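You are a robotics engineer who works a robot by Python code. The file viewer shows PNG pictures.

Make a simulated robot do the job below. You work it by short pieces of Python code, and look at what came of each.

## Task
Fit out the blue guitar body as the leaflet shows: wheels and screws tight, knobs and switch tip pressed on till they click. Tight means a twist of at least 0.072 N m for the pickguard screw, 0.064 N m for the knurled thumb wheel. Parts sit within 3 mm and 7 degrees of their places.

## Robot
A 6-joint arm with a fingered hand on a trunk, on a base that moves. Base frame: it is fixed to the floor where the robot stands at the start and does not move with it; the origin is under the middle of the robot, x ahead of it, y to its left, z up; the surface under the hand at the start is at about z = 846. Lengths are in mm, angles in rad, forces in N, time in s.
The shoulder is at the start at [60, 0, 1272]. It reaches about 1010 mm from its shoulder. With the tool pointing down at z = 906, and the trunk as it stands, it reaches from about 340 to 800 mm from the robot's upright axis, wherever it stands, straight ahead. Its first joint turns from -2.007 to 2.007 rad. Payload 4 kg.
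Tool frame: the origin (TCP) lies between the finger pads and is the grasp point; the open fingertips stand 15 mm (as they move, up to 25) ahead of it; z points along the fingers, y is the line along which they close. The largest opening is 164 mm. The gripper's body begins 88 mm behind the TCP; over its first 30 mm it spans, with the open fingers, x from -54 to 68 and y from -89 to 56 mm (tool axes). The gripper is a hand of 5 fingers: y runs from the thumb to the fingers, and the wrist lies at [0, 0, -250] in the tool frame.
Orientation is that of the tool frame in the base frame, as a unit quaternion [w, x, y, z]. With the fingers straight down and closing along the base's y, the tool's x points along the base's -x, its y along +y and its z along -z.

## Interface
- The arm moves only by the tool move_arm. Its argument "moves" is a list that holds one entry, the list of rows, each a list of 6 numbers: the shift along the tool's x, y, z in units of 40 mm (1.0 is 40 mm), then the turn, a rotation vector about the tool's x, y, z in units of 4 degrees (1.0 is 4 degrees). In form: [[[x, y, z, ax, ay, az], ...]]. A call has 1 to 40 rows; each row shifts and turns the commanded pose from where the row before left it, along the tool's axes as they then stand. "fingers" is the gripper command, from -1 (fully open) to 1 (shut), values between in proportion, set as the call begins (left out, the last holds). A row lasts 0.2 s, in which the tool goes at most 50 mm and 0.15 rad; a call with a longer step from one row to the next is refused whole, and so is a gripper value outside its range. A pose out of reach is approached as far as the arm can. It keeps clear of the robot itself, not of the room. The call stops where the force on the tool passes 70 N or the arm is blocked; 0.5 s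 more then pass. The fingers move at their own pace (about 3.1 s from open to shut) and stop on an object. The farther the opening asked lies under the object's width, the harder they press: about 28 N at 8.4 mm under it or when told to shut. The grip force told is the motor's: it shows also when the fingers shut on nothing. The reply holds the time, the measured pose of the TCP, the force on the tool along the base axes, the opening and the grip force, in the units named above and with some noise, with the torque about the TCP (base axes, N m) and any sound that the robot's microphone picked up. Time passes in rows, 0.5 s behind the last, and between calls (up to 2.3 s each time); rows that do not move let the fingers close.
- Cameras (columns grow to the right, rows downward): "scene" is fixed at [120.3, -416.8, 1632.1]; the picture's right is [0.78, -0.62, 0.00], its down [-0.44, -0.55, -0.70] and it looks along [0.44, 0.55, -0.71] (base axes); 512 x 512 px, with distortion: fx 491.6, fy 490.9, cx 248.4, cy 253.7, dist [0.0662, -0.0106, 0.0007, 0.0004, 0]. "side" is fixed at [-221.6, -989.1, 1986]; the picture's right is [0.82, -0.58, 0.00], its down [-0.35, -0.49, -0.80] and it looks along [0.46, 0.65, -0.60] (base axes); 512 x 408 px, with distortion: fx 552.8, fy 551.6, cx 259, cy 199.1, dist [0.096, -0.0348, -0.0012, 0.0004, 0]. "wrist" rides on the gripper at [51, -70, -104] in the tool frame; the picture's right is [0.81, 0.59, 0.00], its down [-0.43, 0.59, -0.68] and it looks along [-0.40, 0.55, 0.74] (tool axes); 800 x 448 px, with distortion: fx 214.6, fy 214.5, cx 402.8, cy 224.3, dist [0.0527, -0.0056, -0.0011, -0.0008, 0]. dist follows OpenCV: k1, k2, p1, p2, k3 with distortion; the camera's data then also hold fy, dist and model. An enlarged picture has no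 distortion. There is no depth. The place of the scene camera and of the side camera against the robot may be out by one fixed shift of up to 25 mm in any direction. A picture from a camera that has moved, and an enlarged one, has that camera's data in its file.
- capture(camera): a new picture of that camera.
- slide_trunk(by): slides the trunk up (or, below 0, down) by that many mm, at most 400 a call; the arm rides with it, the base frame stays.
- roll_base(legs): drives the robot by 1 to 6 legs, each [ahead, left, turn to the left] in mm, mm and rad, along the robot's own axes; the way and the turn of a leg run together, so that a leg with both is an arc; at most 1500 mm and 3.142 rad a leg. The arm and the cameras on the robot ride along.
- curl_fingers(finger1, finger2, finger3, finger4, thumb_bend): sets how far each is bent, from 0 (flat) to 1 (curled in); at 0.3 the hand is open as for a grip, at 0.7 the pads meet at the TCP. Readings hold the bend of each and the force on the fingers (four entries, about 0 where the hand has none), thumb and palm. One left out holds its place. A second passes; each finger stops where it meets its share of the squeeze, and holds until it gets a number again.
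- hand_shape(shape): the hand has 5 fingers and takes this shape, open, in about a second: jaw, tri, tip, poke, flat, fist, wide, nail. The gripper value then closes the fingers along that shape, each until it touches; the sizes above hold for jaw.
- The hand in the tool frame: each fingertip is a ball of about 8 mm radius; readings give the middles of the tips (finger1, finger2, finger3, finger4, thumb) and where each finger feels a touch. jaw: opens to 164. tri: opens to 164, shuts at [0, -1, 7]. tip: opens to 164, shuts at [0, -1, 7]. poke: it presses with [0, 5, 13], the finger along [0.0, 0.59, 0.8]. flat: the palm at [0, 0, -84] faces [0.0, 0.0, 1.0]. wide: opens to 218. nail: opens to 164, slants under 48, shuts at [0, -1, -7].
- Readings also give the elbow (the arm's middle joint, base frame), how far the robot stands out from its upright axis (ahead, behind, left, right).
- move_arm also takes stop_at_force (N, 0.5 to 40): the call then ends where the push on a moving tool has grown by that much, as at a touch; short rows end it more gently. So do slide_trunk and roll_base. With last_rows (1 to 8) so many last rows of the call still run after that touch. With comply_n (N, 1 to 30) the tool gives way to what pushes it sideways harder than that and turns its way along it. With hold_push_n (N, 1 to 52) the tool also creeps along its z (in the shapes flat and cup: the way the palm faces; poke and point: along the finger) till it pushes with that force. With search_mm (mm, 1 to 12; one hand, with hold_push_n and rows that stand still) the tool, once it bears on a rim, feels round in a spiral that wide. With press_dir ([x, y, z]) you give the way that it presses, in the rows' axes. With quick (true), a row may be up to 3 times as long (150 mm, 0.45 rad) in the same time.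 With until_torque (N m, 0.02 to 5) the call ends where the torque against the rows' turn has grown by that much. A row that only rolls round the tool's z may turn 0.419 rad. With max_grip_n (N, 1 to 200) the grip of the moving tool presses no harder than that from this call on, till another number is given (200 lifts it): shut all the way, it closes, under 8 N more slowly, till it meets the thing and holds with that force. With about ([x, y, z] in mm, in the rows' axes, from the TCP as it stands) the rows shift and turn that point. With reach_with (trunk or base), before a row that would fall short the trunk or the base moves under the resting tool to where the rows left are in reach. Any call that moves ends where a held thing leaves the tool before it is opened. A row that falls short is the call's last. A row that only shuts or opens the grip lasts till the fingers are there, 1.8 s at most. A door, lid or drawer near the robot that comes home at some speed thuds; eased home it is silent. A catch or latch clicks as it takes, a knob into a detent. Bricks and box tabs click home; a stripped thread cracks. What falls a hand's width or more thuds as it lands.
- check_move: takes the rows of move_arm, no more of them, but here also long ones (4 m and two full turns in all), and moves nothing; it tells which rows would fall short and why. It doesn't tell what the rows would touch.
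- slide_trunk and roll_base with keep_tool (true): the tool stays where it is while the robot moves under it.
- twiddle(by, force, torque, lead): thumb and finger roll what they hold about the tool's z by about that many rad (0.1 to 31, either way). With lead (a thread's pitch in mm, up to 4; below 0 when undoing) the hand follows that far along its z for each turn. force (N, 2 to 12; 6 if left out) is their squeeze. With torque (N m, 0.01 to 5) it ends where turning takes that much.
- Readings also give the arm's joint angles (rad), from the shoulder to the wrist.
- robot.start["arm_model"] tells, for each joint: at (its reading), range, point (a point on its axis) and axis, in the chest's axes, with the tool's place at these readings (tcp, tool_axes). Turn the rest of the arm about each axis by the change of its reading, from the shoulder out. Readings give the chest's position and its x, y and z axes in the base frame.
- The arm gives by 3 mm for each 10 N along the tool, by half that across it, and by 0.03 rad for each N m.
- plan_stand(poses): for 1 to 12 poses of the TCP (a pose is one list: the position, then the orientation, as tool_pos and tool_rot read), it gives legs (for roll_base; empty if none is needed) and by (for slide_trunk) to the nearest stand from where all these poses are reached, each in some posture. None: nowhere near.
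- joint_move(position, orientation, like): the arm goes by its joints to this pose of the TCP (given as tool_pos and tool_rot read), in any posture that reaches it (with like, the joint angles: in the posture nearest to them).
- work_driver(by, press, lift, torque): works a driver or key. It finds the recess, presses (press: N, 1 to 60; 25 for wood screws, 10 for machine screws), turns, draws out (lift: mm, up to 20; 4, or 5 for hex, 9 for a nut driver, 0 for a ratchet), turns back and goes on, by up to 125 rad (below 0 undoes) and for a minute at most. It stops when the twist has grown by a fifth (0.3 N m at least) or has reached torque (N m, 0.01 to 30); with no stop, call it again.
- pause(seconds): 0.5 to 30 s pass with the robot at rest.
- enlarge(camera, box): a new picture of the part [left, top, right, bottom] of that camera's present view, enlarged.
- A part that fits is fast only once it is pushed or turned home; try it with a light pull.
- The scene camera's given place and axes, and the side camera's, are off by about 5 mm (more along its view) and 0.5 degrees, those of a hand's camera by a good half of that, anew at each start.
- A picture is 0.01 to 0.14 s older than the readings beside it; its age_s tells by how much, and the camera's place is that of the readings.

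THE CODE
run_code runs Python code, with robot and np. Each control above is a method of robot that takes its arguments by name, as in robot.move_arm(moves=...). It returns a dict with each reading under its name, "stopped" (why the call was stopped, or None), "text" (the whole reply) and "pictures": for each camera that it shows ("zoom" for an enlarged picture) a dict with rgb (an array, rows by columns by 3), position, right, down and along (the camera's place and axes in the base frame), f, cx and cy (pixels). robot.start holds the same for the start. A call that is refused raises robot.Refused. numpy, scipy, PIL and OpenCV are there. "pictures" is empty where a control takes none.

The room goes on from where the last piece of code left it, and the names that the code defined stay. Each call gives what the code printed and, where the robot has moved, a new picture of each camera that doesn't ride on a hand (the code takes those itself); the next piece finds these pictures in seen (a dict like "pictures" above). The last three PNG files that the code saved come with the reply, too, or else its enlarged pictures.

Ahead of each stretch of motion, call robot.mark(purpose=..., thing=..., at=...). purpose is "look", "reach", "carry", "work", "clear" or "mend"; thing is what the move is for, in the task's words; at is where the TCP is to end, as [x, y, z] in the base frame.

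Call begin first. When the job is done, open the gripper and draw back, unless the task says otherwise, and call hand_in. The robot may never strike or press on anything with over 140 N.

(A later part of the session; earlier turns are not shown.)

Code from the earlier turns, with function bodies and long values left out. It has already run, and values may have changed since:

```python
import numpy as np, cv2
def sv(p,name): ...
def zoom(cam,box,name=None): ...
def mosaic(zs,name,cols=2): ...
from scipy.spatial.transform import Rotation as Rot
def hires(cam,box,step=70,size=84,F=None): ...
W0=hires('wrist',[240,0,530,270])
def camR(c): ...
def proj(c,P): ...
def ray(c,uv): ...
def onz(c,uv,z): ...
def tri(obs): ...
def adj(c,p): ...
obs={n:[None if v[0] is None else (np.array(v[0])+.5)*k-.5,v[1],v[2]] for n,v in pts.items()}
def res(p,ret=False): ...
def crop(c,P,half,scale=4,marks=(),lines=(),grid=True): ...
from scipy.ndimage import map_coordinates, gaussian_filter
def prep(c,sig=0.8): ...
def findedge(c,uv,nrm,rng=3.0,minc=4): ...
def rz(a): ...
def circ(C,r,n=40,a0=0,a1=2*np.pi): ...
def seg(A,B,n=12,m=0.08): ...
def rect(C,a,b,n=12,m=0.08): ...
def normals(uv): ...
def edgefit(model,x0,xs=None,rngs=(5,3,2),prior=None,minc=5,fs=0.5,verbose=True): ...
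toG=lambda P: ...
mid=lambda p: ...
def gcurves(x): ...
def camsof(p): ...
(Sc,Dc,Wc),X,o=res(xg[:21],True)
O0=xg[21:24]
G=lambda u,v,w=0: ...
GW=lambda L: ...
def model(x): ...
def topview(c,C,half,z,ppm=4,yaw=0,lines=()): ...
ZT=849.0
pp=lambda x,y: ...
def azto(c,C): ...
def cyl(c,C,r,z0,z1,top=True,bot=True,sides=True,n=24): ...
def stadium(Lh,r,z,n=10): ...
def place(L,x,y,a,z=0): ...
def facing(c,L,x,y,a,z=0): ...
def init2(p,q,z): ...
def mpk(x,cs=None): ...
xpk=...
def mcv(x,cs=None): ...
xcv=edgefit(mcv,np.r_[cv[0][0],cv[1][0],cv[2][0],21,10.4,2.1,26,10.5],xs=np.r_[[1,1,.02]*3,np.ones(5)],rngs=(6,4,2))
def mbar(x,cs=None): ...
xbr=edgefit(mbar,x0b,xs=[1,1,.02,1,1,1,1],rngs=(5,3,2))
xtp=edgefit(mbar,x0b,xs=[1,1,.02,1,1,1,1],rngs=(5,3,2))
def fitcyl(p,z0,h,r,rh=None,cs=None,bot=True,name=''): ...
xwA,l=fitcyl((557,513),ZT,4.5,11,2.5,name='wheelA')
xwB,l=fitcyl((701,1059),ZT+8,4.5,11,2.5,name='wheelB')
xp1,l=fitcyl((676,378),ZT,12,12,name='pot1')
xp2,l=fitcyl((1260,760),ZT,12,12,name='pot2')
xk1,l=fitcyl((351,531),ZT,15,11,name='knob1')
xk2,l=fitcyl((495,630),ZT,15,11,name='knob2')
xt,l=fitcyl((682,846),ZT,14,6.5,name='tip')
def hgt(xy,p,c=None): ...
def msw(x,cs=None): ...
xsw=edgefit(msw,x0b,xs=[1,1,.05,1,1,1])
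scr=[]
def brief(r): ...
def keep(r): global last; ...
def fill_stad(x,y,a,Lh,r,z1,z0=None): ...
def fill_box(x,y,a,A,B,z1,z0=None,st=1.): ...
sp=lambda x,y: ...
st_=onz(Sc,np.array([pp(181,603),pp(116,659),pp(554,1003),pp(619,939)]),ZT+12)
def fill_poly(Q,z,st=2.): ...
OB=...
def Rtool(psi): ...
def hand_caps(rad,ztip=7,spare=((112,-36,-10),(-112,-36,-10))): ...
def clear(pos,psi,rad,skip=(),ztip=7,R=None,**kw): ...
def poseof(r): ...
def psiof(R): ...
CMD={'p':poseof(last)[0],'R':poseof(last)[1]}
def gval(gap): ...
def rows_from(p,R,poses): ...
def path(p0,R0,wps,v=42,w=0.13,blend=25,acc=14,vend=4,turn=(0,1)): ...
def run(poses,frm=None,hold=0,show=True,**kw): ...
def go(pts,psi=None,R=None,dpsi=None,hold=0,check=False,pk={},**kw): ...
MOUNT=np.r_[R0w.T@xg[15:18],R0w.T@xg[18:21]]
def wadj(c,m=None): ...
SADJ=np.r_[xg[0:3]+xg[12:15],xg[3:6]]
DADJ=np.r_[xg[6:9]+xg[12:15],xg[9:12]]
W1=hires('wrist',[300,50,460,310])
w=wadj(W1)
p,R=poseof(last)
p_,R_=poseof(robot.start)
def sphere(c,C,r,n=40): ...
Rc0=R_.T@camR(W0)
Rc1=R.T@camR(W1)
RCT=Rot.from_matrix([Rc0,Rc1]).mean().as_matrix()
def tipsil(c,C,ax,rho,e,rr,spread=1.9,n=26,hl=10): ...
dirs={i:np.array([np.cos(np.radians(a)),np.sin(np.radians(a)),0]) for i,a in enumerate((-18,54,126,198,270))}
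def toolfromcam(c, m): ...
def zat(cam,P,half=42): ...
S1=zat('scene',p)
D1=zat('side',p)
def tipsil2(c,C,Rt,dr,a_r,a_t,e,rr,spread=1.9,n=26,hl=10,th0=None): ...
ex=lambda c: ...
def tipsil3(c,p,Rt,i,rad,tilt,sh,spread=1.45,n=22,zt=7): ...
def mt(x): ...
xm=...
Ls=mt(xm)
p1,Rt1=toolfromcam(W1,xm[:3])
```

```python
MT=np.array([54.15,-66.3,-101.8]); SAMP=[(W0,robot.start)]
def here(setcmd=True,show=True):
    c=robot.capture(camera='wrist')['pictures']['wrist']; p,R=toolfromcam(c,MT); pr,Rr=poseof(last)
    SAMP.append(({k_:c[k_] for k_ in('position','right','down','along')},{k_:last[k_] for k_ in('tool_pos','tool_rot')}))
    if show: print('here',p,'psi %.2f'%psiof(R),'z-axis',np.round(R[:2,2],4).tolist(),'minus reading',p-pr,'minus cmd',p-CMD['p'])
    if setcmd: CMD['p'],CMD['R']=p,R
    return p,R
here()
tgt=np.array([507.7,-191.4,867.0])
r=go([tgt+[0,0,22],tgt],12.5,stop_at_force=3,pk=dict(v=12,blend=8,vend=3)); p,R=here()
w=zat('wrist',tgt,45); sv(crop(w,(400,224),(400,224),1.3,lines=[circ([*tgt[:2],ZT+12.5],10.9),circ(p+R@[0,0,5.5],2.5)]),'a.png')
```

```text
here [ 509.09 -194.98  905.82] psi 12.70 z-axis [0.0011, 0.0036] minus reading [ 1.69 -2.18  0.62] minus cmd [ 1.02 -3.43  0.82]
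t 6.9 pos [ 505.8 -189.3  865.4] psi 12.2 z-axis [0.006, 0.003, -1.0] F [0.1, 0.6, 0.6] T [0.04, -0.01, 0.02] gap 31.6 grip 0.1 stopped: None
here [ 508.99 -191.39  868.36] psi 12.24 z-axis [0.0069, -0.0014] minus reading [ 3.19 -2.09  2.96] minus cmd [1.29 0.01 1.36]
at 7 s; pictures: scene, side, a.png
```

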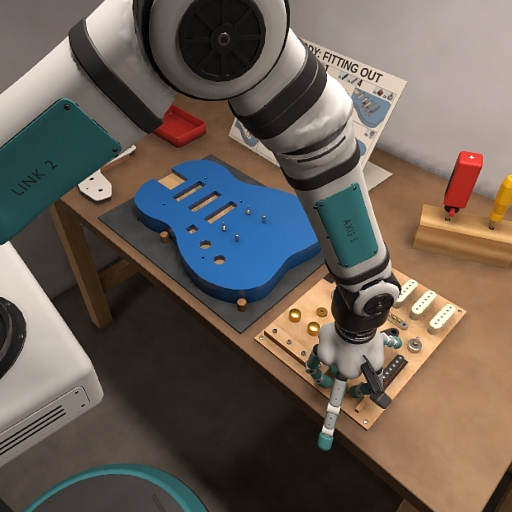

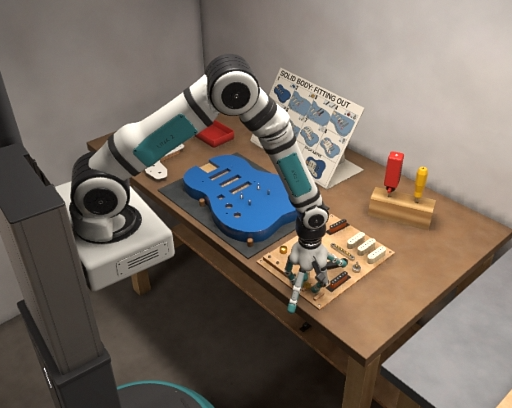

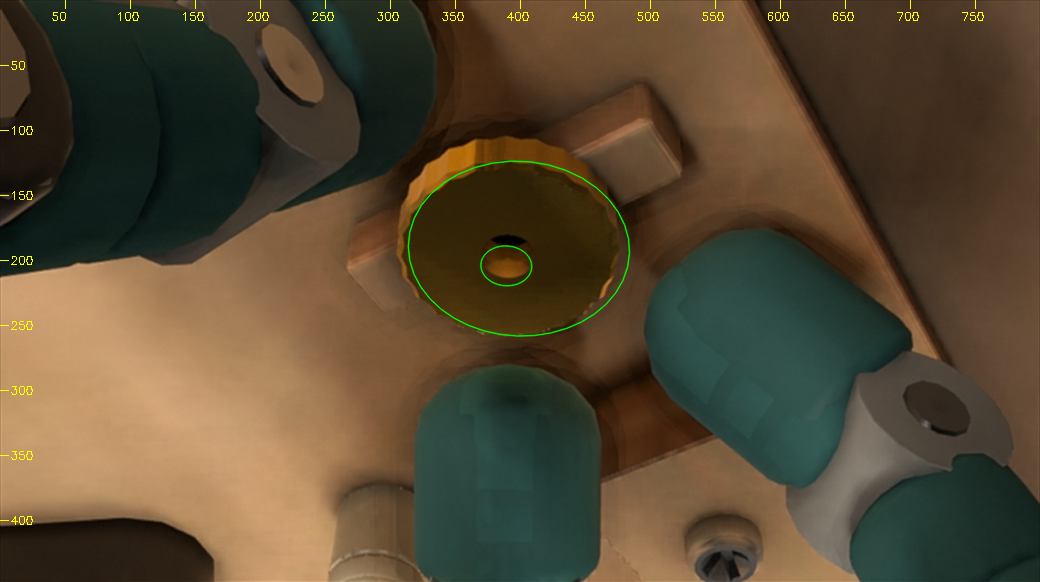

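```python
def wmos(box=(270,60,530,310),sw=176):
    l,t,r,b=box; sh=int(round(sw*448/800)); zs=[]
    xs_=np.linspace(l,max(l,r-sw),max(1,int(np.ceil((r-l-sw)/(sw*0.85)))+1)); ys=np.linspace(t,max(t,b-sh),max(1,int(np.ceil((b-t-sh)/(sh*0.85)))+1))
    for y in ys:
        for x in xs_: zs.append(zoom('wrist',[round(x),round(y),round(x)+sw,round(y)+sh]))
    F=float(np.median([z['f'] for z in zs]))
    ext=np.array([[(-z['cx'])/z['f'],(-z['cy'])/z['f'],(799-z['cx'])/z['f'],(447-z['cy'])/z['f']] for z in zs])
    x0,y0=ext[:,0].min(),ext[:,1].min(); x1,y1=ext[:,2].max(),ext[:,3].max(); w_,h=int((x1-x0)*F)+1,int((y1-y0)*F)+1; cx,cy=-x0*F,-y0*F
    acc=np.zeros((h,w_,3),np.float32); wt=np.zeros((h,w_),np.float32)
    for z in zs:
        s_=F/z['f']; M=np.array([[s_,0,cx-s_*z['cx']],[0,s_,cy-s_*z['cy']]]); hh,ww=z['rgb'].shape[:2]
        m=np.clip(np.minimum.outer(np.minimum(np.arange(hh),np.arange(hh)[::-1]),np.minimum(np.arange(ww),np.arange(ww)[::-1])).astype(np.float32)-1,0,30)
        a=cv2.warpAffine(z['rgb'].astype(np.float32),M,(w_,h),flags=cv2.INTER_CUBIC); mm=cv2.warpAffine(m,M,(w_,h)); acc+=a*mm[...,None]; wt+=mm
    out={k_:zs[0][k_] for k_ in('position','right','down','along')}; out.update(rgb=np.clip(acc/np.maximum(wt,1e-6)[...,None],0,255).astype(np.uint8),f=F,cx=cx,cy=cy,valid=wt>3)
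    o=wadj(out); o['given']={k_:out[k_] for k_ in('position','right','down','along')}; prep(o); return o
RCA=RCT@Rot.from_rotvec(MOUNT[3:]).as_matrix()   # true camera axes in tool frame
def tool_of(c): Rt=camR(c)@RCA.T; return c['position']-Rt@MT,Rt
def cam_at(c,p,R):
    Rc=R@RCA; o=dict(c); o.update(position=p+R@MT,right=Rc[:,0],down=Rc[:,1],along=Rc[:,2]); return o
def handmask(c,tips=None,grow=1.0):
    """pixels that the fingers may hide"""
    ct=cam_at(c,np.zeros(3),np.eye(3)); m=np.zeros(c['rgb'].shape[:2],np.uint8); tips=np.array(last['fingertips'] if tips is None else tips)
    for i,t in enumerate(tips):
        d=dirs[i]; rad=t@d; kn=d*52+[0,0,-88]
        if rad<70: pts_=[t,t+d*15+[0,0,-15],d*(rad*0.45+44)+[0,0,-38],kn]
        else: pts_=[t,t*0.55+kn*0.45+d*3,kn]
        for a,b in zip(pts_[:-1],pts_[1:]):
            for s_ in np.linspace(0,1,10):
                C=a*(1-s_)+b*s_; r_=(11 if C[2]>-12 else 14)*grow
                if ((C-ct['position'])@camR(ct))[2]>r_+3: cv2.fillConvexPoly(m,np.clip(proj(ct,sphere(ct,C,r_,20)),-9000,9000).astype(np.int32),1)
    m=m>0
    if 'valid' in c: m|=cv2.dilate((~c['valid']).astype(np.uint8),np.ones((15,15)))>0
    return m
def visible(c,curves,mask):
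    out=[];h,w_=mask.shape
    for L in curves:
        q=(L-c['position'])@camR(c); uv=np.round(proj(c,L)).astype(int); ok=(q[:,2]>20)&(uv[:,0]>8)&(uv[:,1]>8)&(uv[:,0]<w_-8)&(uv[:,1]<h-8)
        ok[ok]=~mask[uv[ok,1],uv[ok,0]]
        idx=np.flatnonzero(ok)
        for run_ in np.split(idx,np.flatnonzero(np.diff(idx)>1)+1):
            if len(run_)>2: out.append(L[run_])
    return out
def movecam(c,x):
    p,R=tool_of(c); return cam_at(c,p+x[:3],Rot.from_rotvec(x[3:6]).as_matrix()@R)
def locate(c,curves,extra_mask=None,rngs=(14,8,4,2.5),verbose=True):
    m=handmask(c)
    if extra_mask is not None: m=m|extra_mask
    V=visible(c,curves,m)
    x=edgefit(lambda x:(lambda cc:[(cc,l) for l in V])(movecam(c,x)),np.zeros(6),xs=[1,1,1,.005,.005,.005],rngs=rngs,fs=1.0,prior=lambda x:np.r_[x[:3]/1.5,x[3:]/0.005],verbose=verbose)
    o=movecam(c,x); o['V']=V; p,R=tool_of(o)
    if verbose: print('located',p,'psi %.2f'%psiof(R),'z-axis',np.round(R[:2,2],4).tolist(),'shift',x[:3],np.degrees(x[3:]),'minus reading',p-poseof(last)[0],'minus cmd',p-CMD['p'])
    return o
# tray outline and rivets from the fixed cameras
tc=onz(Sc,np.array([sp(1521,719),sp(1014,1160),sp(1561,1599),sp(2037,1026)]),ZT)
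rv=[]
for n in('rv1','rv2','rv3','rv4'):
    C=onz(Sc,obs[n][0],ZT+0.5); rv.append(edgefit(lambda x:[(c,circ([x[0],x[1],ZT+0.3],x[2],20)) for c in(Sc,Dc)],[C[0],C[1],3.6],verbose=False))
print(np.array(rv))
ON=set(['wheelA','wheelB','pot1','pot2','knob1','knob2','tip','switch','bridge','tail','pick1','pick2','pick3','cover1','cover2','cover3','screw1','screw2','screw3','screw4'])
def traycurves(c):
    L=[circ([x[0],x[1],ZT+0.3],x[2],20) for x in rv]
    for n,x,z0 in(('wheelA',xwA,ZT),('wheelB',xwB,ZT+8)):
        if n in ON: L+=[circ([*x[:2],z0+4.45],10.85,40),circ([*x[:2],z0+4.45],2.6,14)]
    for n,x in(('pot1',xp1),('pot2',xp2),('knob1',xk1),('knob2',xk2),('tip',xt)):
        if n in ON: L+=cyl(c,x[:2],x[3],ZT,ZT+x[2],top=n[:3]=='pot')
    for i in range(3):
        if 'pick%d'%(i+1) in ON: L+=place([circ([(j-2.5)*xpk[10],0,xpk[9]],xpk[11],12) for j in range(6)],*xpk[3*i:3*i+3],ZT)
        if 'cover%d'%(i+1) in ON: L+=place([circ([(j-2.5)*xcv[10],0,xcv[9]],xcv[11],12) for j in range(6)],*xcv[3*i:3*i+3],ZT)
    for n,x in(('bridge',xbr),('tail',xtp)):
        if n in ON: L+=place(stadium(x[4],x[5],x[3],14)+[circ([s_*x[4],0,x[3]],x[6],16) for s_ in(-1,1)],*x[:3],ZT)
    if 'switch' in ON: L+=place(rect([0,0,xsw[3]],xsw[4],xsw[5],8),*xsw[:3],ZT)
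    for i in range(4):
        if 'screw%d'%(i+1) in ON: L+=cyl(c,scr[i][:2],4.53,ZT+12,ZT+14.9,top=False,sides=False)
    L+=[seg(st_[i],st_[(i+1)%4],25 if i%2 else 8) for i in range(4)]
    return L
w=wmos(); wl=locate(w,traycurves(w))
im=crop(wl,np.array(wl['rgb'].shape[1::-1])/2,np.array(wl['rgb'].shape[1::-1])//2,0.9,lines=wl['V']); sv(im,'a.png')
```

```text
[[ 776.64    7.56    3.96]
 [ 804.22 -221.38    4.01]
 [ 496.1  -258.6     3.52]
 [ 468.41  -29.65    3.61]]
edgefit n 211 med|r| 0.86 inl 0.58
located [ 508.24 -191.21  867.86] psi 12.21 z-axis [0.0108, -0.0032] shift [-0.75  0.18 -0.5 ] [-0.11 -0.23 -0.03] minus reading [ 2.44 -1.91  2.46] minus cmd [-0.75  0.18 -0.5 ]
at 7 s; pictures: a.png
```

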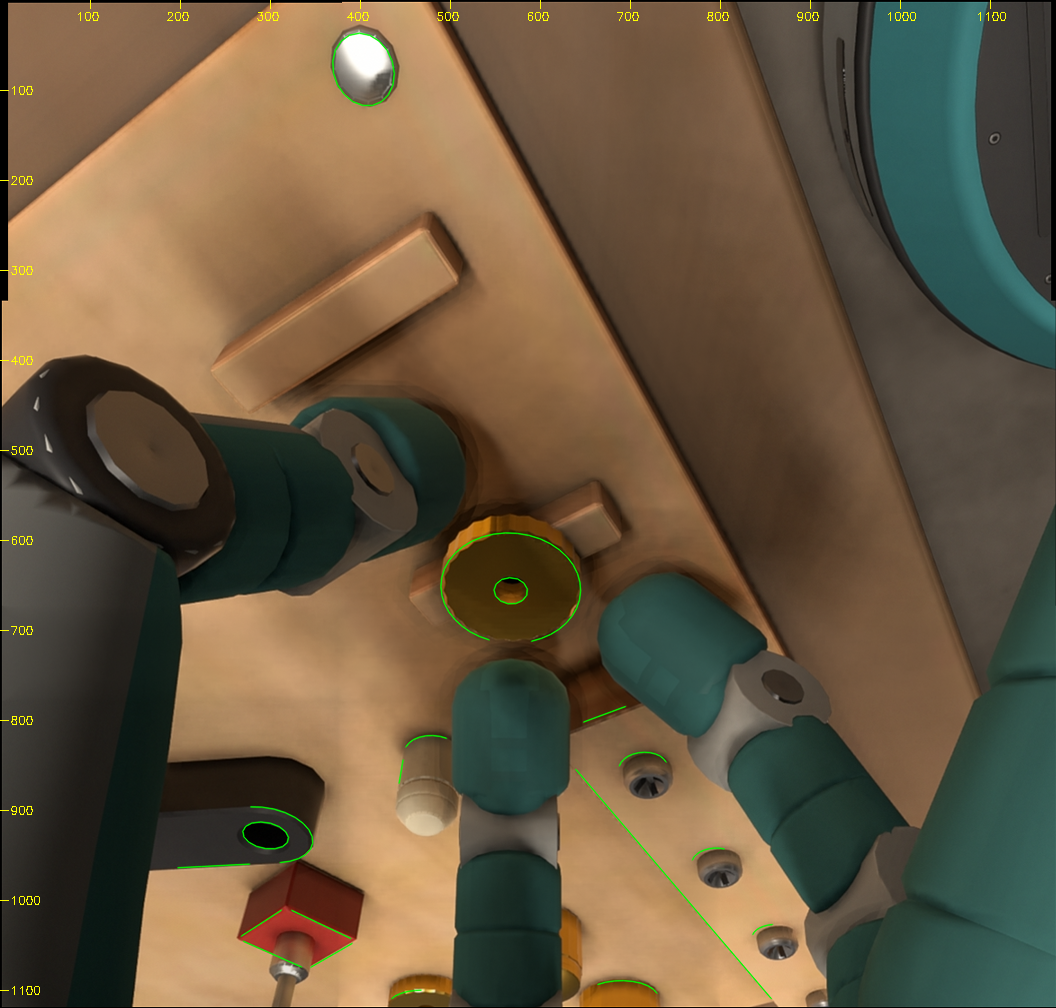

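```python
CMD['p'],CMD['R']=tool_of(wl)[0],Rtool(12.3)
r=run([(CMD['p']+[0,-0.2,-0.6],CMD['R'])],hold=3,fingers=1,max_grip_n=8); print(r['text'])
w=wmos((320,110,490,290),150); wl=locate(w,traycurves(w))
def fitheld(c,curvefn,x0,xs=None,rngs=(12,6,3,2),prior=None,grow=0.9,verbose=True):
    """fit a thing in the tool frame of wrist picture c; curvefn(x,ct)-> curves in the tool frame"""
    ct=cam_at(c,np.zeros(3),np.eye(3)); m=handmask(c,grow=grow); h,w_=m.shape; keepi=[]
    for j,L in enumerate(curvefn(np.array(x0,float),ct)):
        uv=np.round(proj(ct,L)).astype(int); ok=(uv[:,0]>8)&(uv[:,1]>8)&(uv[:,0]<w_-8)&(uv[:,1]<h-8); ok[ok]=~m[uv[ok,1],uv[ok,0]]; idx=np.flatnonzero(ok)
        keepi+=[(j,r_) for r_ in np.split(idx,np.flatnonzero(np.diff(idx)>1)+1) if len(r_)>2]
    def mod(x):
        Ls=curvefn(x,ct); return [(ct,Ls[j][r_]) for j,r_ in keepi]
    x=edgefit(mod,x0,xs,rngs=rngs,prior=prior,fs=1.0,verbose=verbose); return x,ct,[l for _,l in mod(x)]
def tilted(L,x):  # x: centre(3), tilt(2)
    Rk=Rot.from_rotvec([x[3],x[4],x[5] if len(x)>5 else 0]).as_matrix(); return [np.asarray(l)@Rk.T+x[:3] for l in L]
wheelc=lambda x,ct:tilted([circ([0,0,0],10.8,60),circ([0,0,0],2.6,24),circ([0,0,4.45],10.9,20,np.radians(-54-60),np.radians(-54+60))],x)
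x,ct,Ls=fitheld(w,wheelc,[0,0,5.5,0,0],[1,1,1,.02,.02]); print('wheel top in tool',x[:3],np.degrees(x[3:]))
sv(crop(ct,x[:3],(300,220),1.6,lines=Ls),'a.png')
```

```text
t 9.0 pos [ 505.7 -188.7  865.3] psi 12.2 z-axis [0.008, 0.003, -1.0] F [-0.7, -0.1, -0.4] T [-0.01, -0.01, -0.02] gap 17.0 grip 6.5 stopped: None
t: 9.0
tool_pos: [505.7, -188.7, 865.3]
tool_rot: [0.004, -0.106, 0.994, 0.001]
wrist_force: [-0.7, -0.1, -0.4]
mean force: [0.22, -0.03, 0.43]
wrist_torque: [-0.01, -0.01, -0.02]
finger_gap: 17.0
finger_force: 6.5
shape: tip
bend: [0.23, 0.66, 0.67, 0.23, 0.66]
finger forces: [0.0, 4.5, 2.8, 0.0, 6.5, 0.0]
fingertips: [[94.0, -30.8, 3.3], [9.3, 14.1, 6.0], [-9.2, 12.8, 6.1], [-93.9, -31.0, 3.2], [0.1, -16.5, 6.9]]
touch: [-, [8.4, 8.8, 6.8], [-6.3, 7.7, 5.6], -, [2.1, -11.2, 7.8]]
joint angles: [0.403, 0.852, 0.0, 1.897, 0.009, 0.389, -2.194]
elbow: [327.3, -115.2, 1474.6]
joints allow a turn about the tool's z of: [5.236, -0.698]
trunk travel left (down, up): [-800.0, 190.0]
robot x, y, heading: [2.3, -2.3, 0.001]
stands out: [615.0, 308.0, 308.0, 308.0]
chest position: [2.4, 0.4, 1272.1]
chest axes: [[1.0, 0.0, -0.0016], [0.0, 1.0, 0.0], [0.0016, 0.0, 1.0]]
edgefit n 77 med|r| 0.79 inl 0.60
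located [ 509.46 -191.52  866.99] psi 12.71 z-axis [0.0052, -0.0089] shift [ 1.6   0.07 -0.32] [-0.43  0.03  0.46] minus reading [ 3.76 -2.82  1.69] minus cmd [ 1.22 -0.11 -0.27]
edgefit n 48 med|r| 0.58 inl 0.73
wheel top in tool [0.29 1.55 7.35] [-7.92 -1.92]
at 9 s; pictures: scene, side, a.png
```

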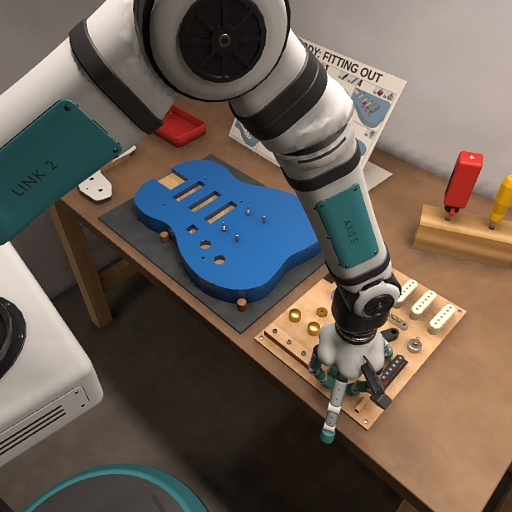

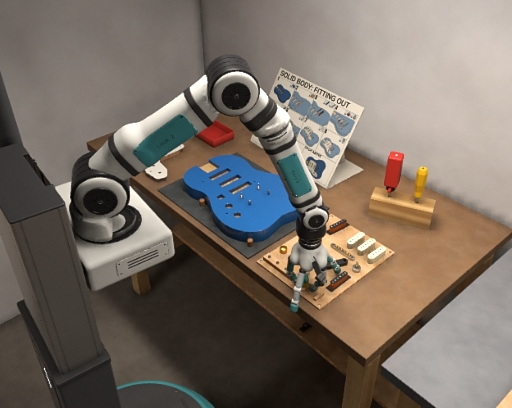

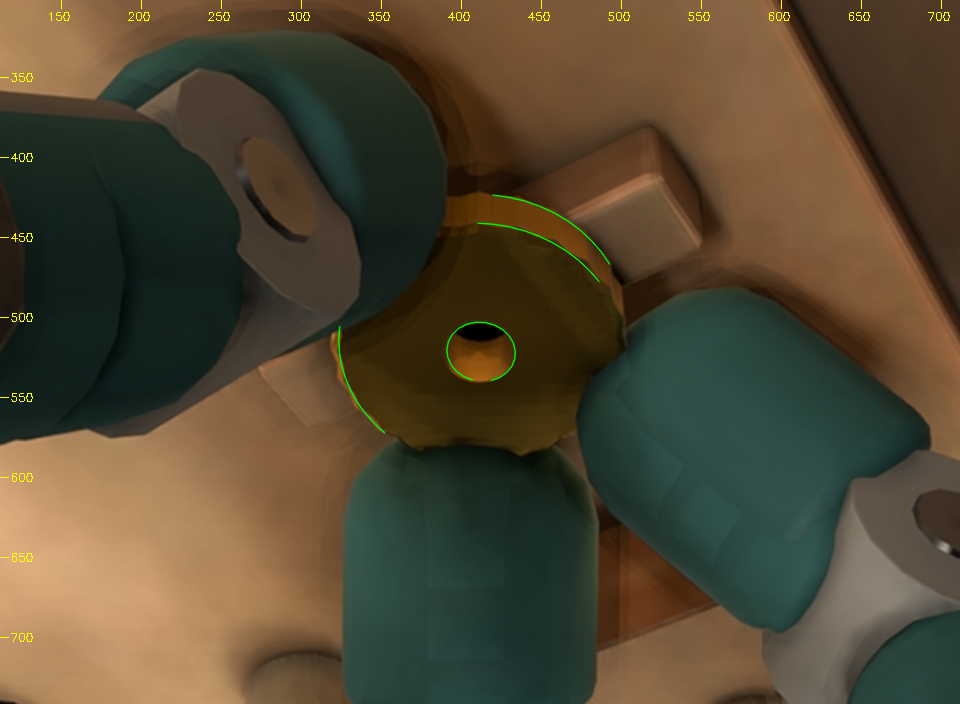

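```python
ON.discard('wheelB'); OB.pop('wheelB')
PN,PF=G(-36.95,-47.8),G(37.15,-47.8); ZG=O0[2]
robot.mark(purpose='carry',thing='thumb wheel to the near bridge post',at=[*PN[:2],ZG+17])
p=CMD['p']
r=go([p+[0,0,45],[520,-100,965],[PN[0]-3,PN[1]-40,968],[*PN[:2],938]],-88,hold=2,pk=dict(blend=45,turn=(0.08,0.92),acc=10)); print(r['fingertips'],r.get('touch'),r['finger forces'])
GC=dict(m=(0.07,54.04),n=(0.13,108.12),sw=(-82.04,4.03),P1=(-94.06,-51.12),P2=(-104.2,-104.12),Hpot=(-123.13,-76.01),Hbr=(56.12,-6.99),Hnn=(-71.9,112.2),Hnf=(59.28,116.2))
FIT=set()
def gtcurves(c):
    L=[]
    if 'guard' not in FIT:
        for n,v in(('b',(0,0)),('m',GC['m']),('n',GC['n'])):
            if 'pk'+n not in FIT: L+=rect([*v,0],85.36,23.28,20,0.06)
        if 'sw' not in FIT: L+=rect([*GC['sw'],0],21.29,21.22,10,0.15)
        L+=[circ([*GC[n],0],12.67,40) for n in('P1','P2') if n not in FIT]+[circ([*GC[n],0],2.63,16) for n in('Hpot','Hbr','Hnn','Hnf')]
    L=[GW(l) for l in L]
    if 'tail' not in FIT:
        for u in(-41,41.2): L+=cyl(c,G(u,-92.15),3.6,ZG+1,ZG+16,top=False,bot=False)
    return L
w=wmos((250,30,550,330)); wl=locate(w,gtcurves(w))
x,ct,Ls=fitheld(w,wheelc,[0,0,5.5,0,0],[1,1,1,.02,.02]); print('wheel top in tool',x[:3],np.degrees(x[3:]))
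p,R=tool_of(wl); s_=zat('scene',p); d_=zat('side',p); Lw=[l@R.T+p for l in wheelc(x,None)]
sv(crop(wl,np.array(wl['rgb'].shape[1::-1])/2,np.array(wl['rgb'].shape[1::-1])//2,0.8,lines=wl['V']+Lw),'a.png')
mosaic([crop(s_,p-[0,0,15],90,3,lines=Lw),crop(d_,p-[0,0,15],67,4,lines=Lw)],'b.png')
```

```text
t 14.2 pos [560.5 211.6 938.3] psi -87.9 z-axis [0.003, 0.0, -1.0] F [0.6, 0.7, -0.7] T [0.0, -0.03, -0.05] gap 17.6 grip 7.8 stopped: None
[[89.3, -28.0, 5.2], [9.3, 14.1, 6.0], [-9.2, 12.8, 6.1], [-89.0, -28.7, 4.7], [0.1, -16.5, 6.9]] [None, [8.6, 7.7, 5.5], [-5.8, 7.3, 6.3], None, [2.4, -11.2, 7.2]] [0.0, 6.7, 2.5, 0.1, 8.3, 0.0]
edgefit n 52 med|r| 0.29 inl 0.85
located [556.39 208.14 942.08] psi -87.82 z-axis [-0.0029, -0.0026] shift [ 1.33 -0.82  1.79] [-0.1   0.21 -0.01] minus reading [-4.11 -3.46  3.78] minus cmd [-6.15 -0.54  4.08]
edgefit n 50 med|r| 0.47 inl 0.90
wheel top in tool [ 1.38 -0.31  4.55] [-1.21  2.73]
at 14 s; pictures: scene, side, a.png, b.png
```

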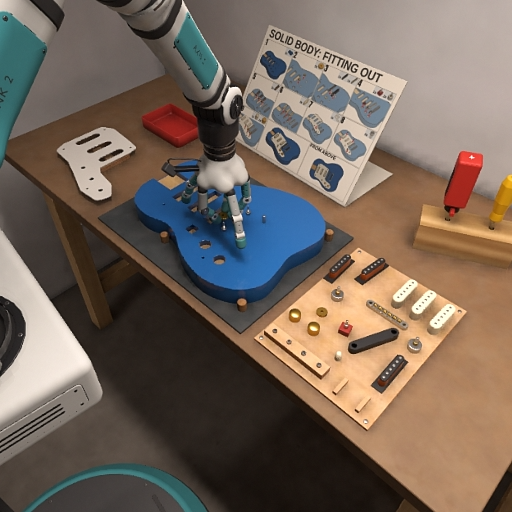

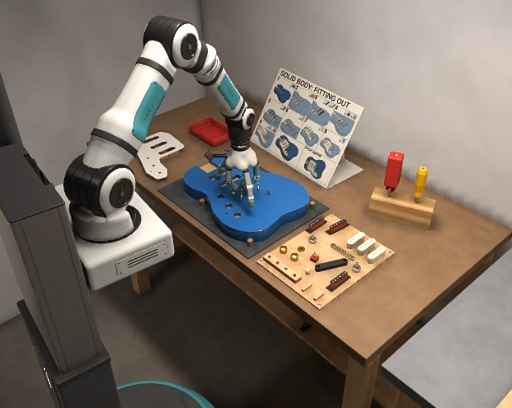

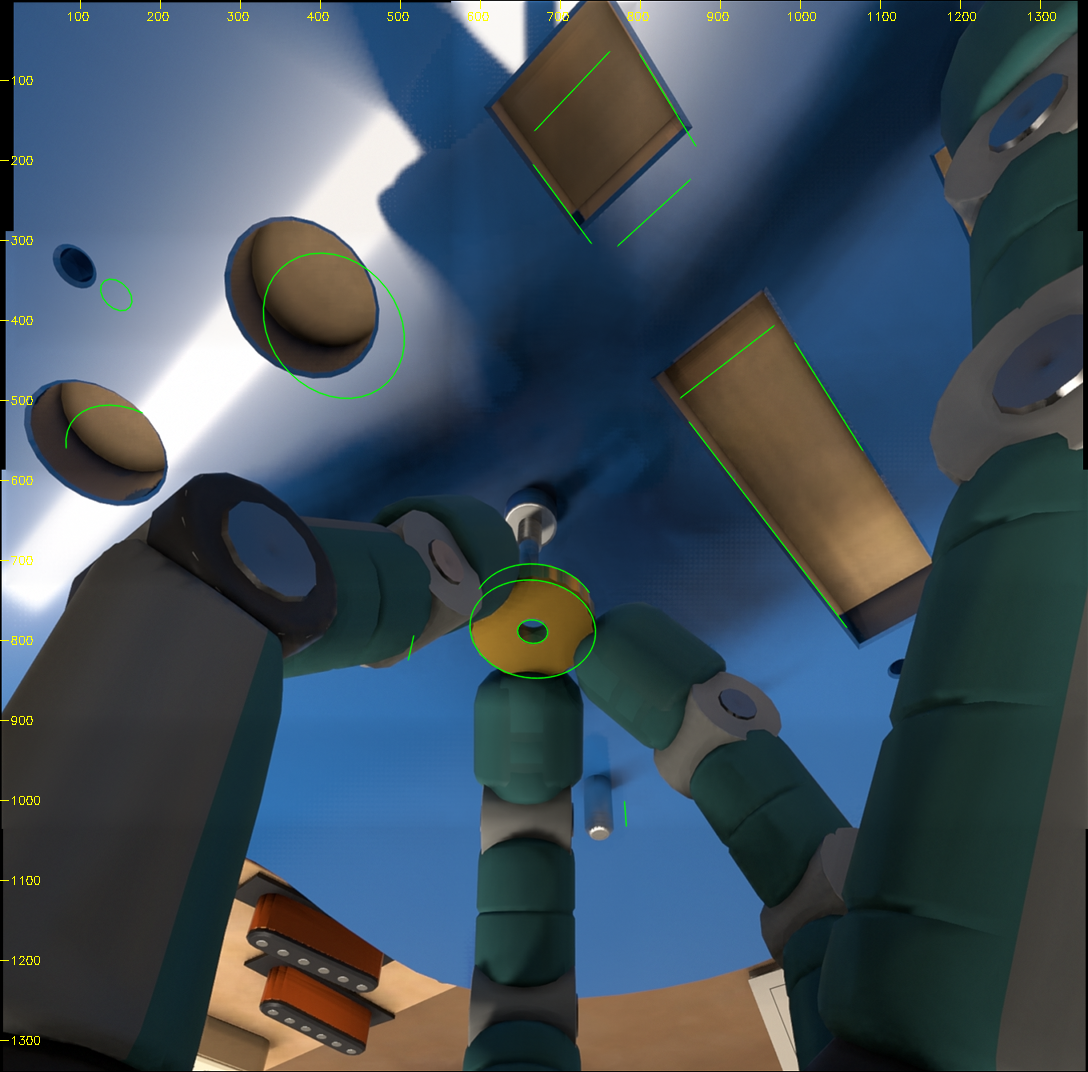

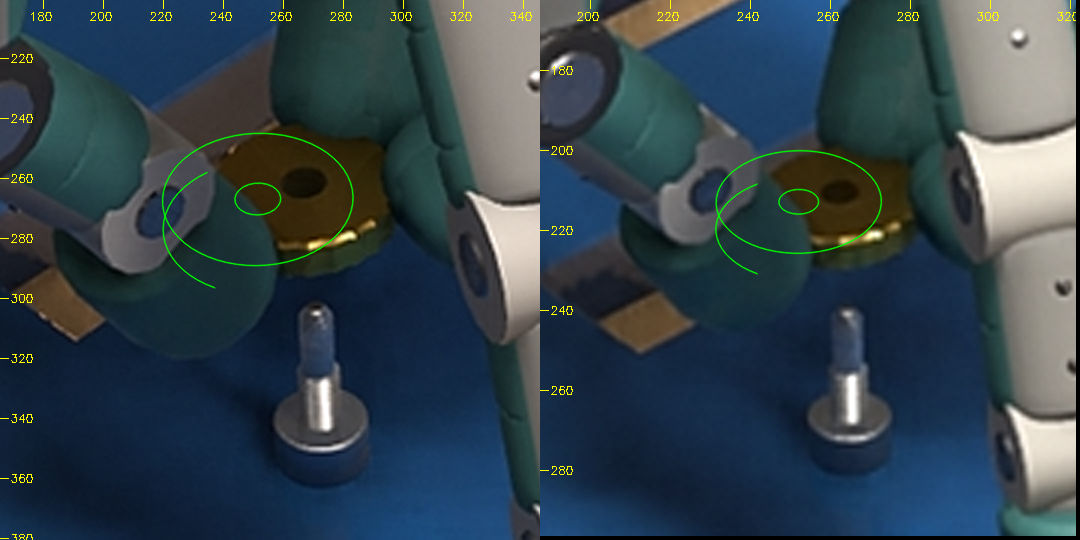

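```python
MN=np.array([51,-70,-104.])
def given_tool(c):
    g_=c.get('given',c); Rt=camR(g_)@RCT.T; return g_['position']-Rt@MN,Rt
print('given-based',given_tool(w)[0], 'earlier', given_tool(W1)[0]-np.array([508.6,-194.8,905.8]))
w2=cam_at(w,CMD['p'],given_tool(w)[1]); wl=locate(w2,gtcurves(w2),rngs=(25,14,8,4,2.5))
p,R=tool_of(wl); print('world minus given',p-given_tool(w)[0])
Lw=[l@R.T+p for l in wheelc(x,None)]; Cw=R@x[:3]+p; print('wheel top',Cw,'post',PN)
def holefit(c,C,r,R=np.eye(3)):
    y=edgefit(lambda y:[(c,circ([0,0,0],y[2],24)@R.T+C+camR(c)[:,:2]@y[:2])],[0,0,r],rngs=(5,3,2),verbose=False); return proj(c,C+camR(c)[:,:2]@y[:2]),y
oo=[(c,holefit(c,Cw,2.5)[0]) for c in(wl,s_,d_)]; print('triangulated',tri(oo),[np.round(proj(c,tri(oo))-u,1) for c,u in oo])
PL=lambda c,P:cyl(c,P,5.1,ZG,ZG+7)+cyl(c,P,1.75,ZG+15,ZG+22.5,bot=False)
sv(crop(wl,np.array(wl['rgb'].shape[1::-1])/2-[0,200],(660,440),0.9,lines=wl['V']+Lw+PL(wl,PN)),'a.png')
mosaic([crop(s_,p-[0,0,22],70,4,lines=Lw+PL(s_,PN)),crop(d_,p-[0,0,22],56,5,lines=Lw+PL(d_,PN))],'b.png')
```

```text
given-based [558.47 212.32 937.69] earlier [-3.42  2.57 -2.58]
edgefit n 143 med|r| 0.66 inl 0.64
located [562.98 208.96 937.34] psi -87.72 z-axis [0.0039, -0.0208] shift [ 0.45  0.28 -0.66] [-1.14 -0.18  0.09] minus reading [ 2.48 -2.64 -0.96] minus cmd [ 0.45  0.28 -0.66]
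world minus given [ 4.51 -3.36 -0.35]
wheel top [562.63 210.23 932.76] post [562.53 208.68 893.77]
triangulated [562.92 210.12 932.27] [array([ 0.6, -0.4]), array([0.4, 2.5]), array([-0.1, -1.6])]
at 14 s; pictures: a.png, b.png
```

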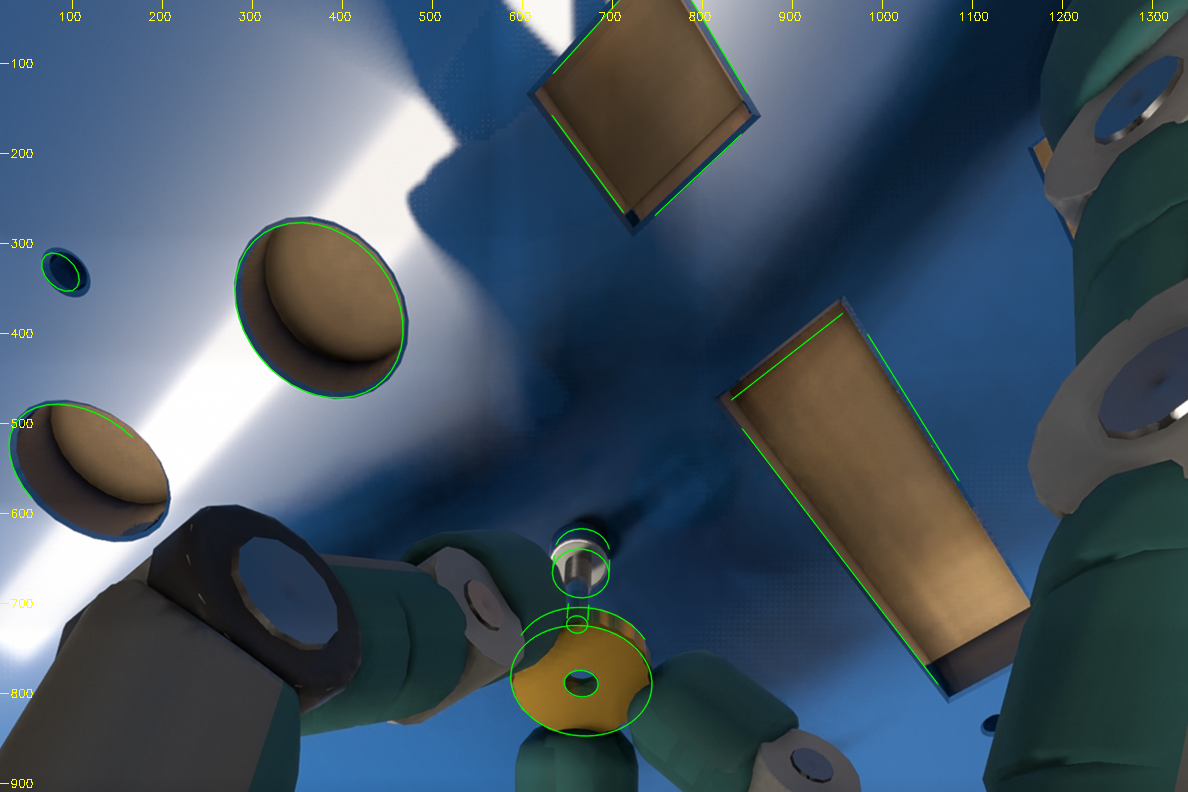

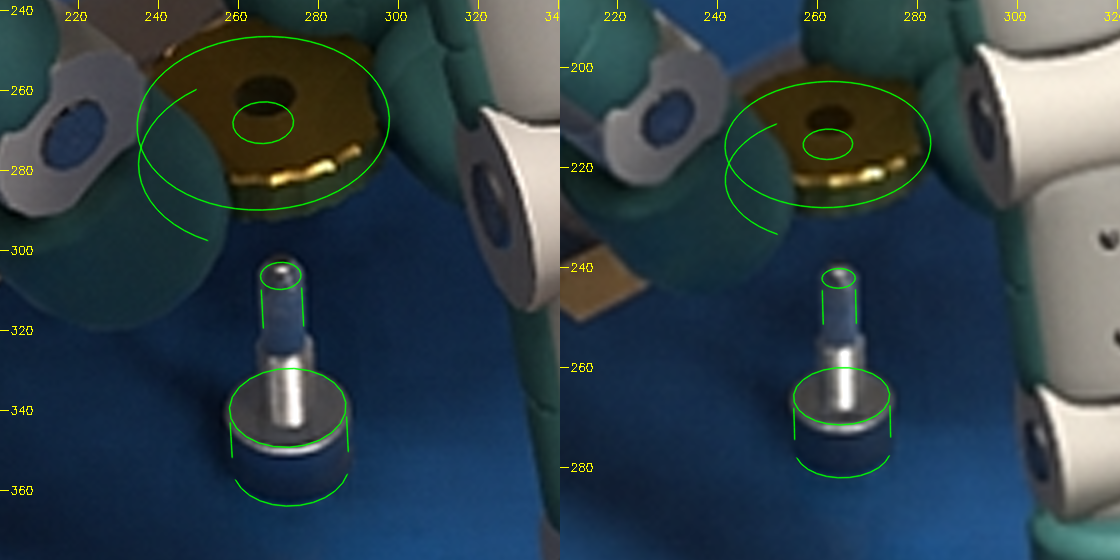

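```python
def chroma(c):
    o=dict(c); f=gaussian_filter(c['rgb'].astype(np.float32),(0.8,0.8,0)); ch=(f[...,0]-f[...,2])/(f[...,0]+f[...,2]+12)
    o['_f']=[np.clip(ch,-0.45,0.02)*200]; o['_raw']=c['_f']; return o
def gtc(y):
    L=[]
    for n,v in(('b',(0,0)),('m',GC['m']),('n',GC['n'])): L+=rect([*v,y[4]],85.36+y[0],23.28+y[0],24,0.08)
    L+=rect([*GC['sw'],y[4]],21.25+y[1],21.25+y[1],12,0.15)+[circ([*GC[n],y[4]],12.67+y[2],48) for n in('P1','P2')]
    return [GW(l) for l in L]
def visidx(c,curves,mask):
    out=[];h,w_=mask.shape
    for j,L in enumerate(curves):
        q=(L-c['position'])@camR(c); uv=np.round(proj(c,L)).astype(int); ok=(q[:,2]>20)&(uv[:,0]>8)&(uv[:,1]>8)&(uv[:,0]<w_-8)&(uv[:,1]<h-8)
        ok[ok]=~mask[uv[ok,1],uv[ok,0]]; idx=np.flatnonzero(ok)
        out+=[(j,r_) for r_ in np.split(idx,np.flatnonzero(np.diff(idx)>1)+1) if len(r_)>2]
    return out
wc=chroma(cam_at(w,np.array([562.5,209,939.]),given_tool(w)[1])); vi=visidx(wc,gtc(np.zeros(5)),handmask(wc,grow=0.85))
def mod(x):
    cc=movecam(wc,x); L=gtc(np.r_[x[6:9],0,-0.5]); return [(cc,L[j][r_]) for j,r_ in vi]
y=edgefit(mod,np.zeros(9),xs=[1,1,1,.005,.005,.005,1,1,1],rngs=(16,8,4,2.5),fs=1.0,prior=lambda x:np.r_[x[:3]/3,x[3:6]/0.008],minc=8)
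wl=movecam(wc,y); p,R=tool_of(wl); print(p,psiof(R),R[:,2].round(4).tolist(),np.degrees(y[3:6]),y[6:])
Lw=[l@R.T+p for l in wheelc(x,None)]; Cw=R@x[:3]+p; print('wheel top',Cw)
im=np.repeat(np.clip(wc['_f'][0]*2.5+230,0,255).astype(np.uint8)[...,None],3,2); wl2=dict(wl,rgb=im)
mosaic([crop(c,np.array(wl['rgb'].shape[1::-1])/2-[0,230],(660,440),0.62,lines=[l for _,l in mod(y)]+Lw+PL(wl,PN)) for c in(wl,wl2)]+[crop(s_,p-[0,0,22],70,3.5,lines=Lw+PL(s_,PN)),crop(wl,PN+[0,0,15],(120,100),2.7,lines=Lw+PL(wl,PN))],'a.png')
```

```text
edgefit n 184 med|r| 0.31 inl 0.93
[562.67 208.47 941.39] -87.73106956689023 [0.0036, 0.0071, -1.0] [ 0.46 -0.17  0.08] [ 0.38  0.3  -0.09]
wheel top [562.32 209.87 936.85]
at 14 s; pictures: a.png
```

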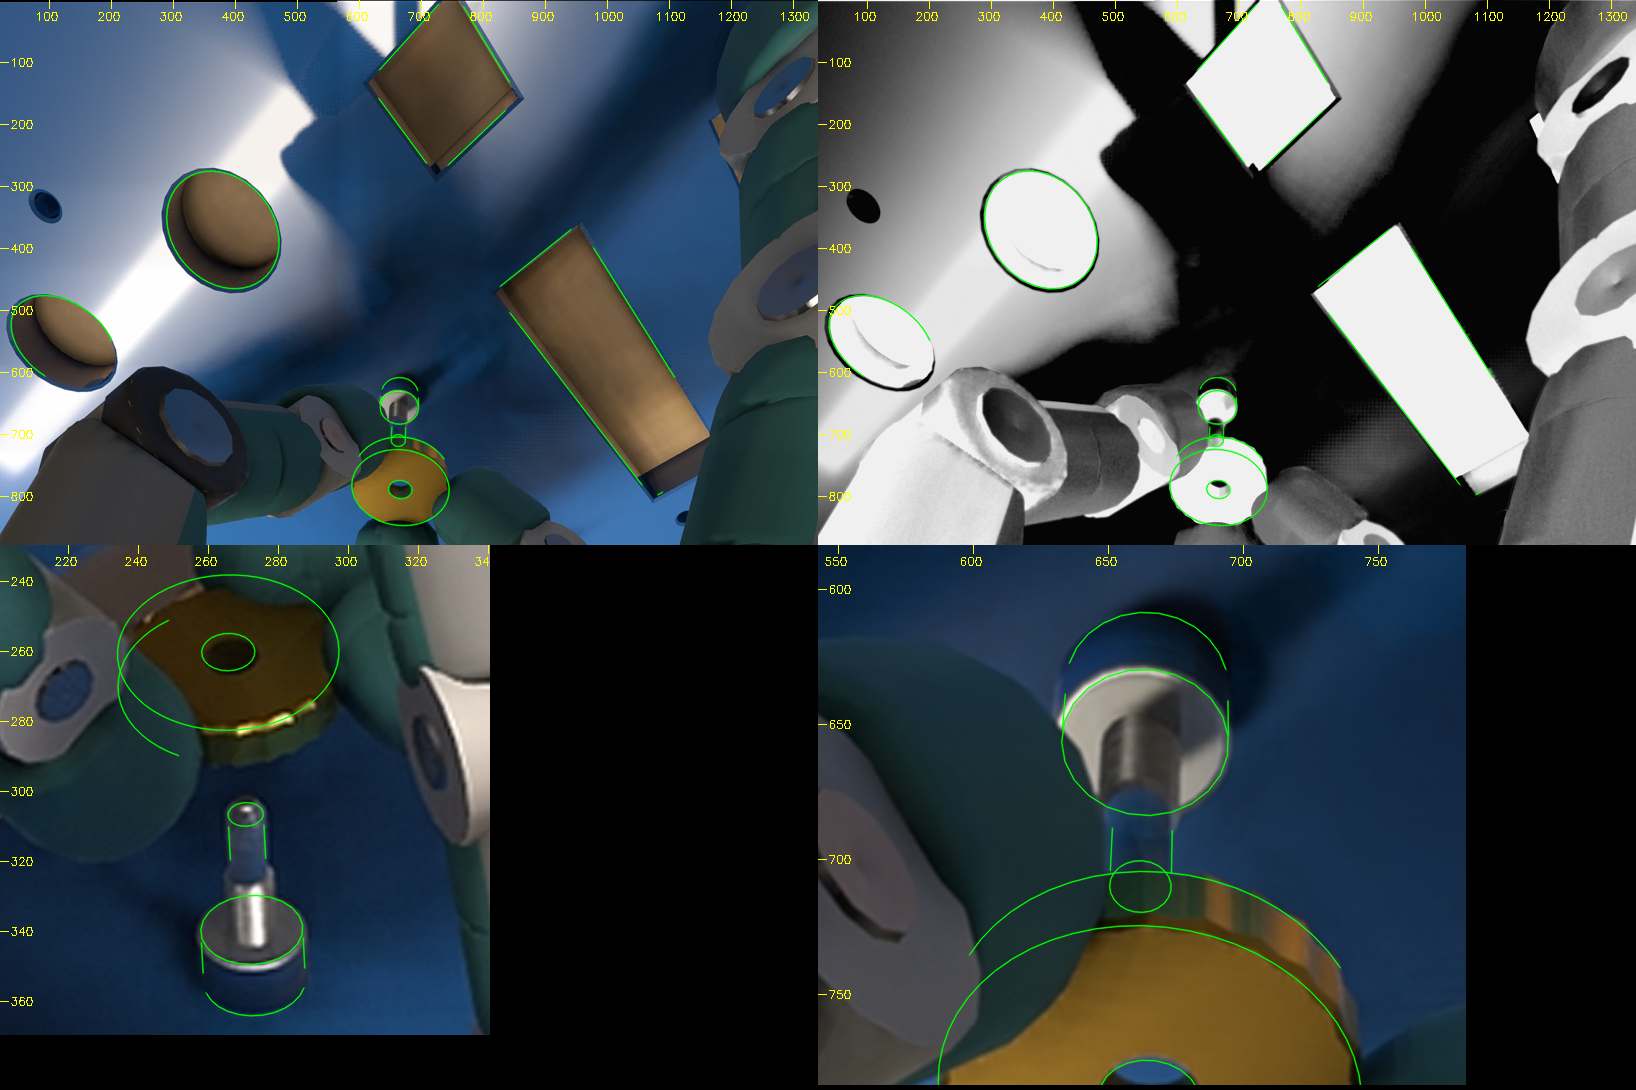

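```python
def gtc2(c):
    L=[]
    if 'guard' not in FIT:
        for n,v in(('b',(0,0)),('m',GC['m']),('n',GC['n'])):
            if 'pk'+n not in FIT: L+=rect([*v,-0.5],85.74,23.66,24,0.08)
        if 'sw' not in FIT: L+=rect([*GC['sw'],-0.5],21.55,21.55,12,0.15)
        L+=[circ([*GC[n],-0.5],12.58,48) for n in('P1','P2') if n not in FIT]
    return [GW(l) for l in L]
OFF=np.array([2.3,-2.6,2.7])
def guess(c):
    pr,Rr=poseof(last); pg,Rg=given_tool(c)
    return cam_at(c,(pr+OFF+pg+OFF+[1.5,-0.6,0.5])/2,Rot.from_matrix([Rr,Rg]).mean().as_matrix())
def hidemask(c,curves,m):
    for L in curves: cv2.fillConvexPoly(m,cv2.convexHull(np.clip(proj(c,L),-9000,9000).astype(np.int32)),1)
    return m
def locG(c,held=None,rngs=(16,8,4,2.5),verbose=True,extra=None):
    c=guess(c); wc=chroma(c); m=handmask(wc,grow=0.85).astype(np.uint8)
    if held is not None: m=hidemask(cam_at(c,np.zeros(3),np.eye(3)),held,m)
    V=visible(wc,gtc2(c),m>0); V2=visible(c,extra,m>0) if extra else []
    def mod(x):
        a,b=movecam(wc,x),movecam(c,x); return [(a,l) for l in V]+[(b,l) for l in V2]
    y=edgefit(mod,np.zeros(6),xs=[1,1,1,.005,.005,.005],rngs=rngs,fs=1.0,prior=lambda x:np.r_[x[:3]/1.2,x[3:6]/0.004],minc=8,verbose=verbose)
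    o=movecam(c,y); o['V']=V+V2; p,R=tool_of(o)
    if verbose: print('located',p,'psi %.2f'%psiof(R),'z-axis',np.round(R[:2,2],4).tolist(),'shift',y[:3],np.degrees(y[3:]),'minus reading',p-poseof(last)[0],'minus cmd',p-CMD['p'])
    return o
CMD['p'],CMD['R']=p.copy(),Rtool(psiof(R))
q=p+np.r_[PN[:2]-Cw[:2],0]+[-0.05,-0.05,0]
poses=[(q+[0,0,-d],CMD['R']) for d in(3,7,11,13.5,15.5,17.5,19.5,21.5,23,24.5,26,27)]
r=run(poses,stop_at_force=2.5); print(r['fingertips'],r.get('touch'),r['finger forces'])
w=wmos((250,30,550,330)); wl=locG(w); p,R=tool_of(wl)
x,ct,Ls=fitheld(w,wheelc,x,[1,1,1,.02,.02]); Cw=R@x[:3]+p; print('wheel top in tool',x[:3],np.degrees(x[3:]),'world',Cw,Cw[2]-ZG)
Lw=[l@R.T+p for l in wheelc(x,None)]; s_=zat('scene',p)
mosaic([crop(s_,p-[0,0,12],70,3.5,lines=Lw[:2]),crop(wl,Cw,(130,100),2.45,lines=PL(wl,PN)[:1])],'a.png')
```

```text
t 16.9 pos [560.7 210.5 909.6] psi -87.9 z-axis [0.003, 0.0, -1.0] F [0.4, 1.3, -0.5] T [-0.01, 0.05, 0.02] gap 16.4 grip 7.5 stopped: None
[[89.3, -28.0, 5.2], [9.3, 14.1, 6.0], [-9.2, 12.8, 6.1], [-89.0, -28.7, 4.7], [0.1, -16.5, 6.9]] [None, [7.6, 8.8, 6.2], [-6.1, 6.6, 5.7], None, [0.8, -10.7, 6.0]] [0.0, 6.1, 2.2, 0.1, 7.8, 0.1]
edgefit n 150 med|r| 0.25 inl 0.95
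located [562.36 207.16 913.47] psi -87.70 z-axis [0.0035, 0.0054] shift [-0.55 -0.08  1.55] [ 0.36 -0.1   0.12] minus reading [ 1.66 -3.34  3.87] minus cmd [-0.47 -0.08 -0.91]
edgefit n 48 med|r| 0.52 inl 0.83
wheel top in tool [0.57 1.14 7.05] [-4.4 -1.5] world [563.5  207.81 906.43] 12.657231522667757
at 17 s; pictures: scene, side, a.png
```

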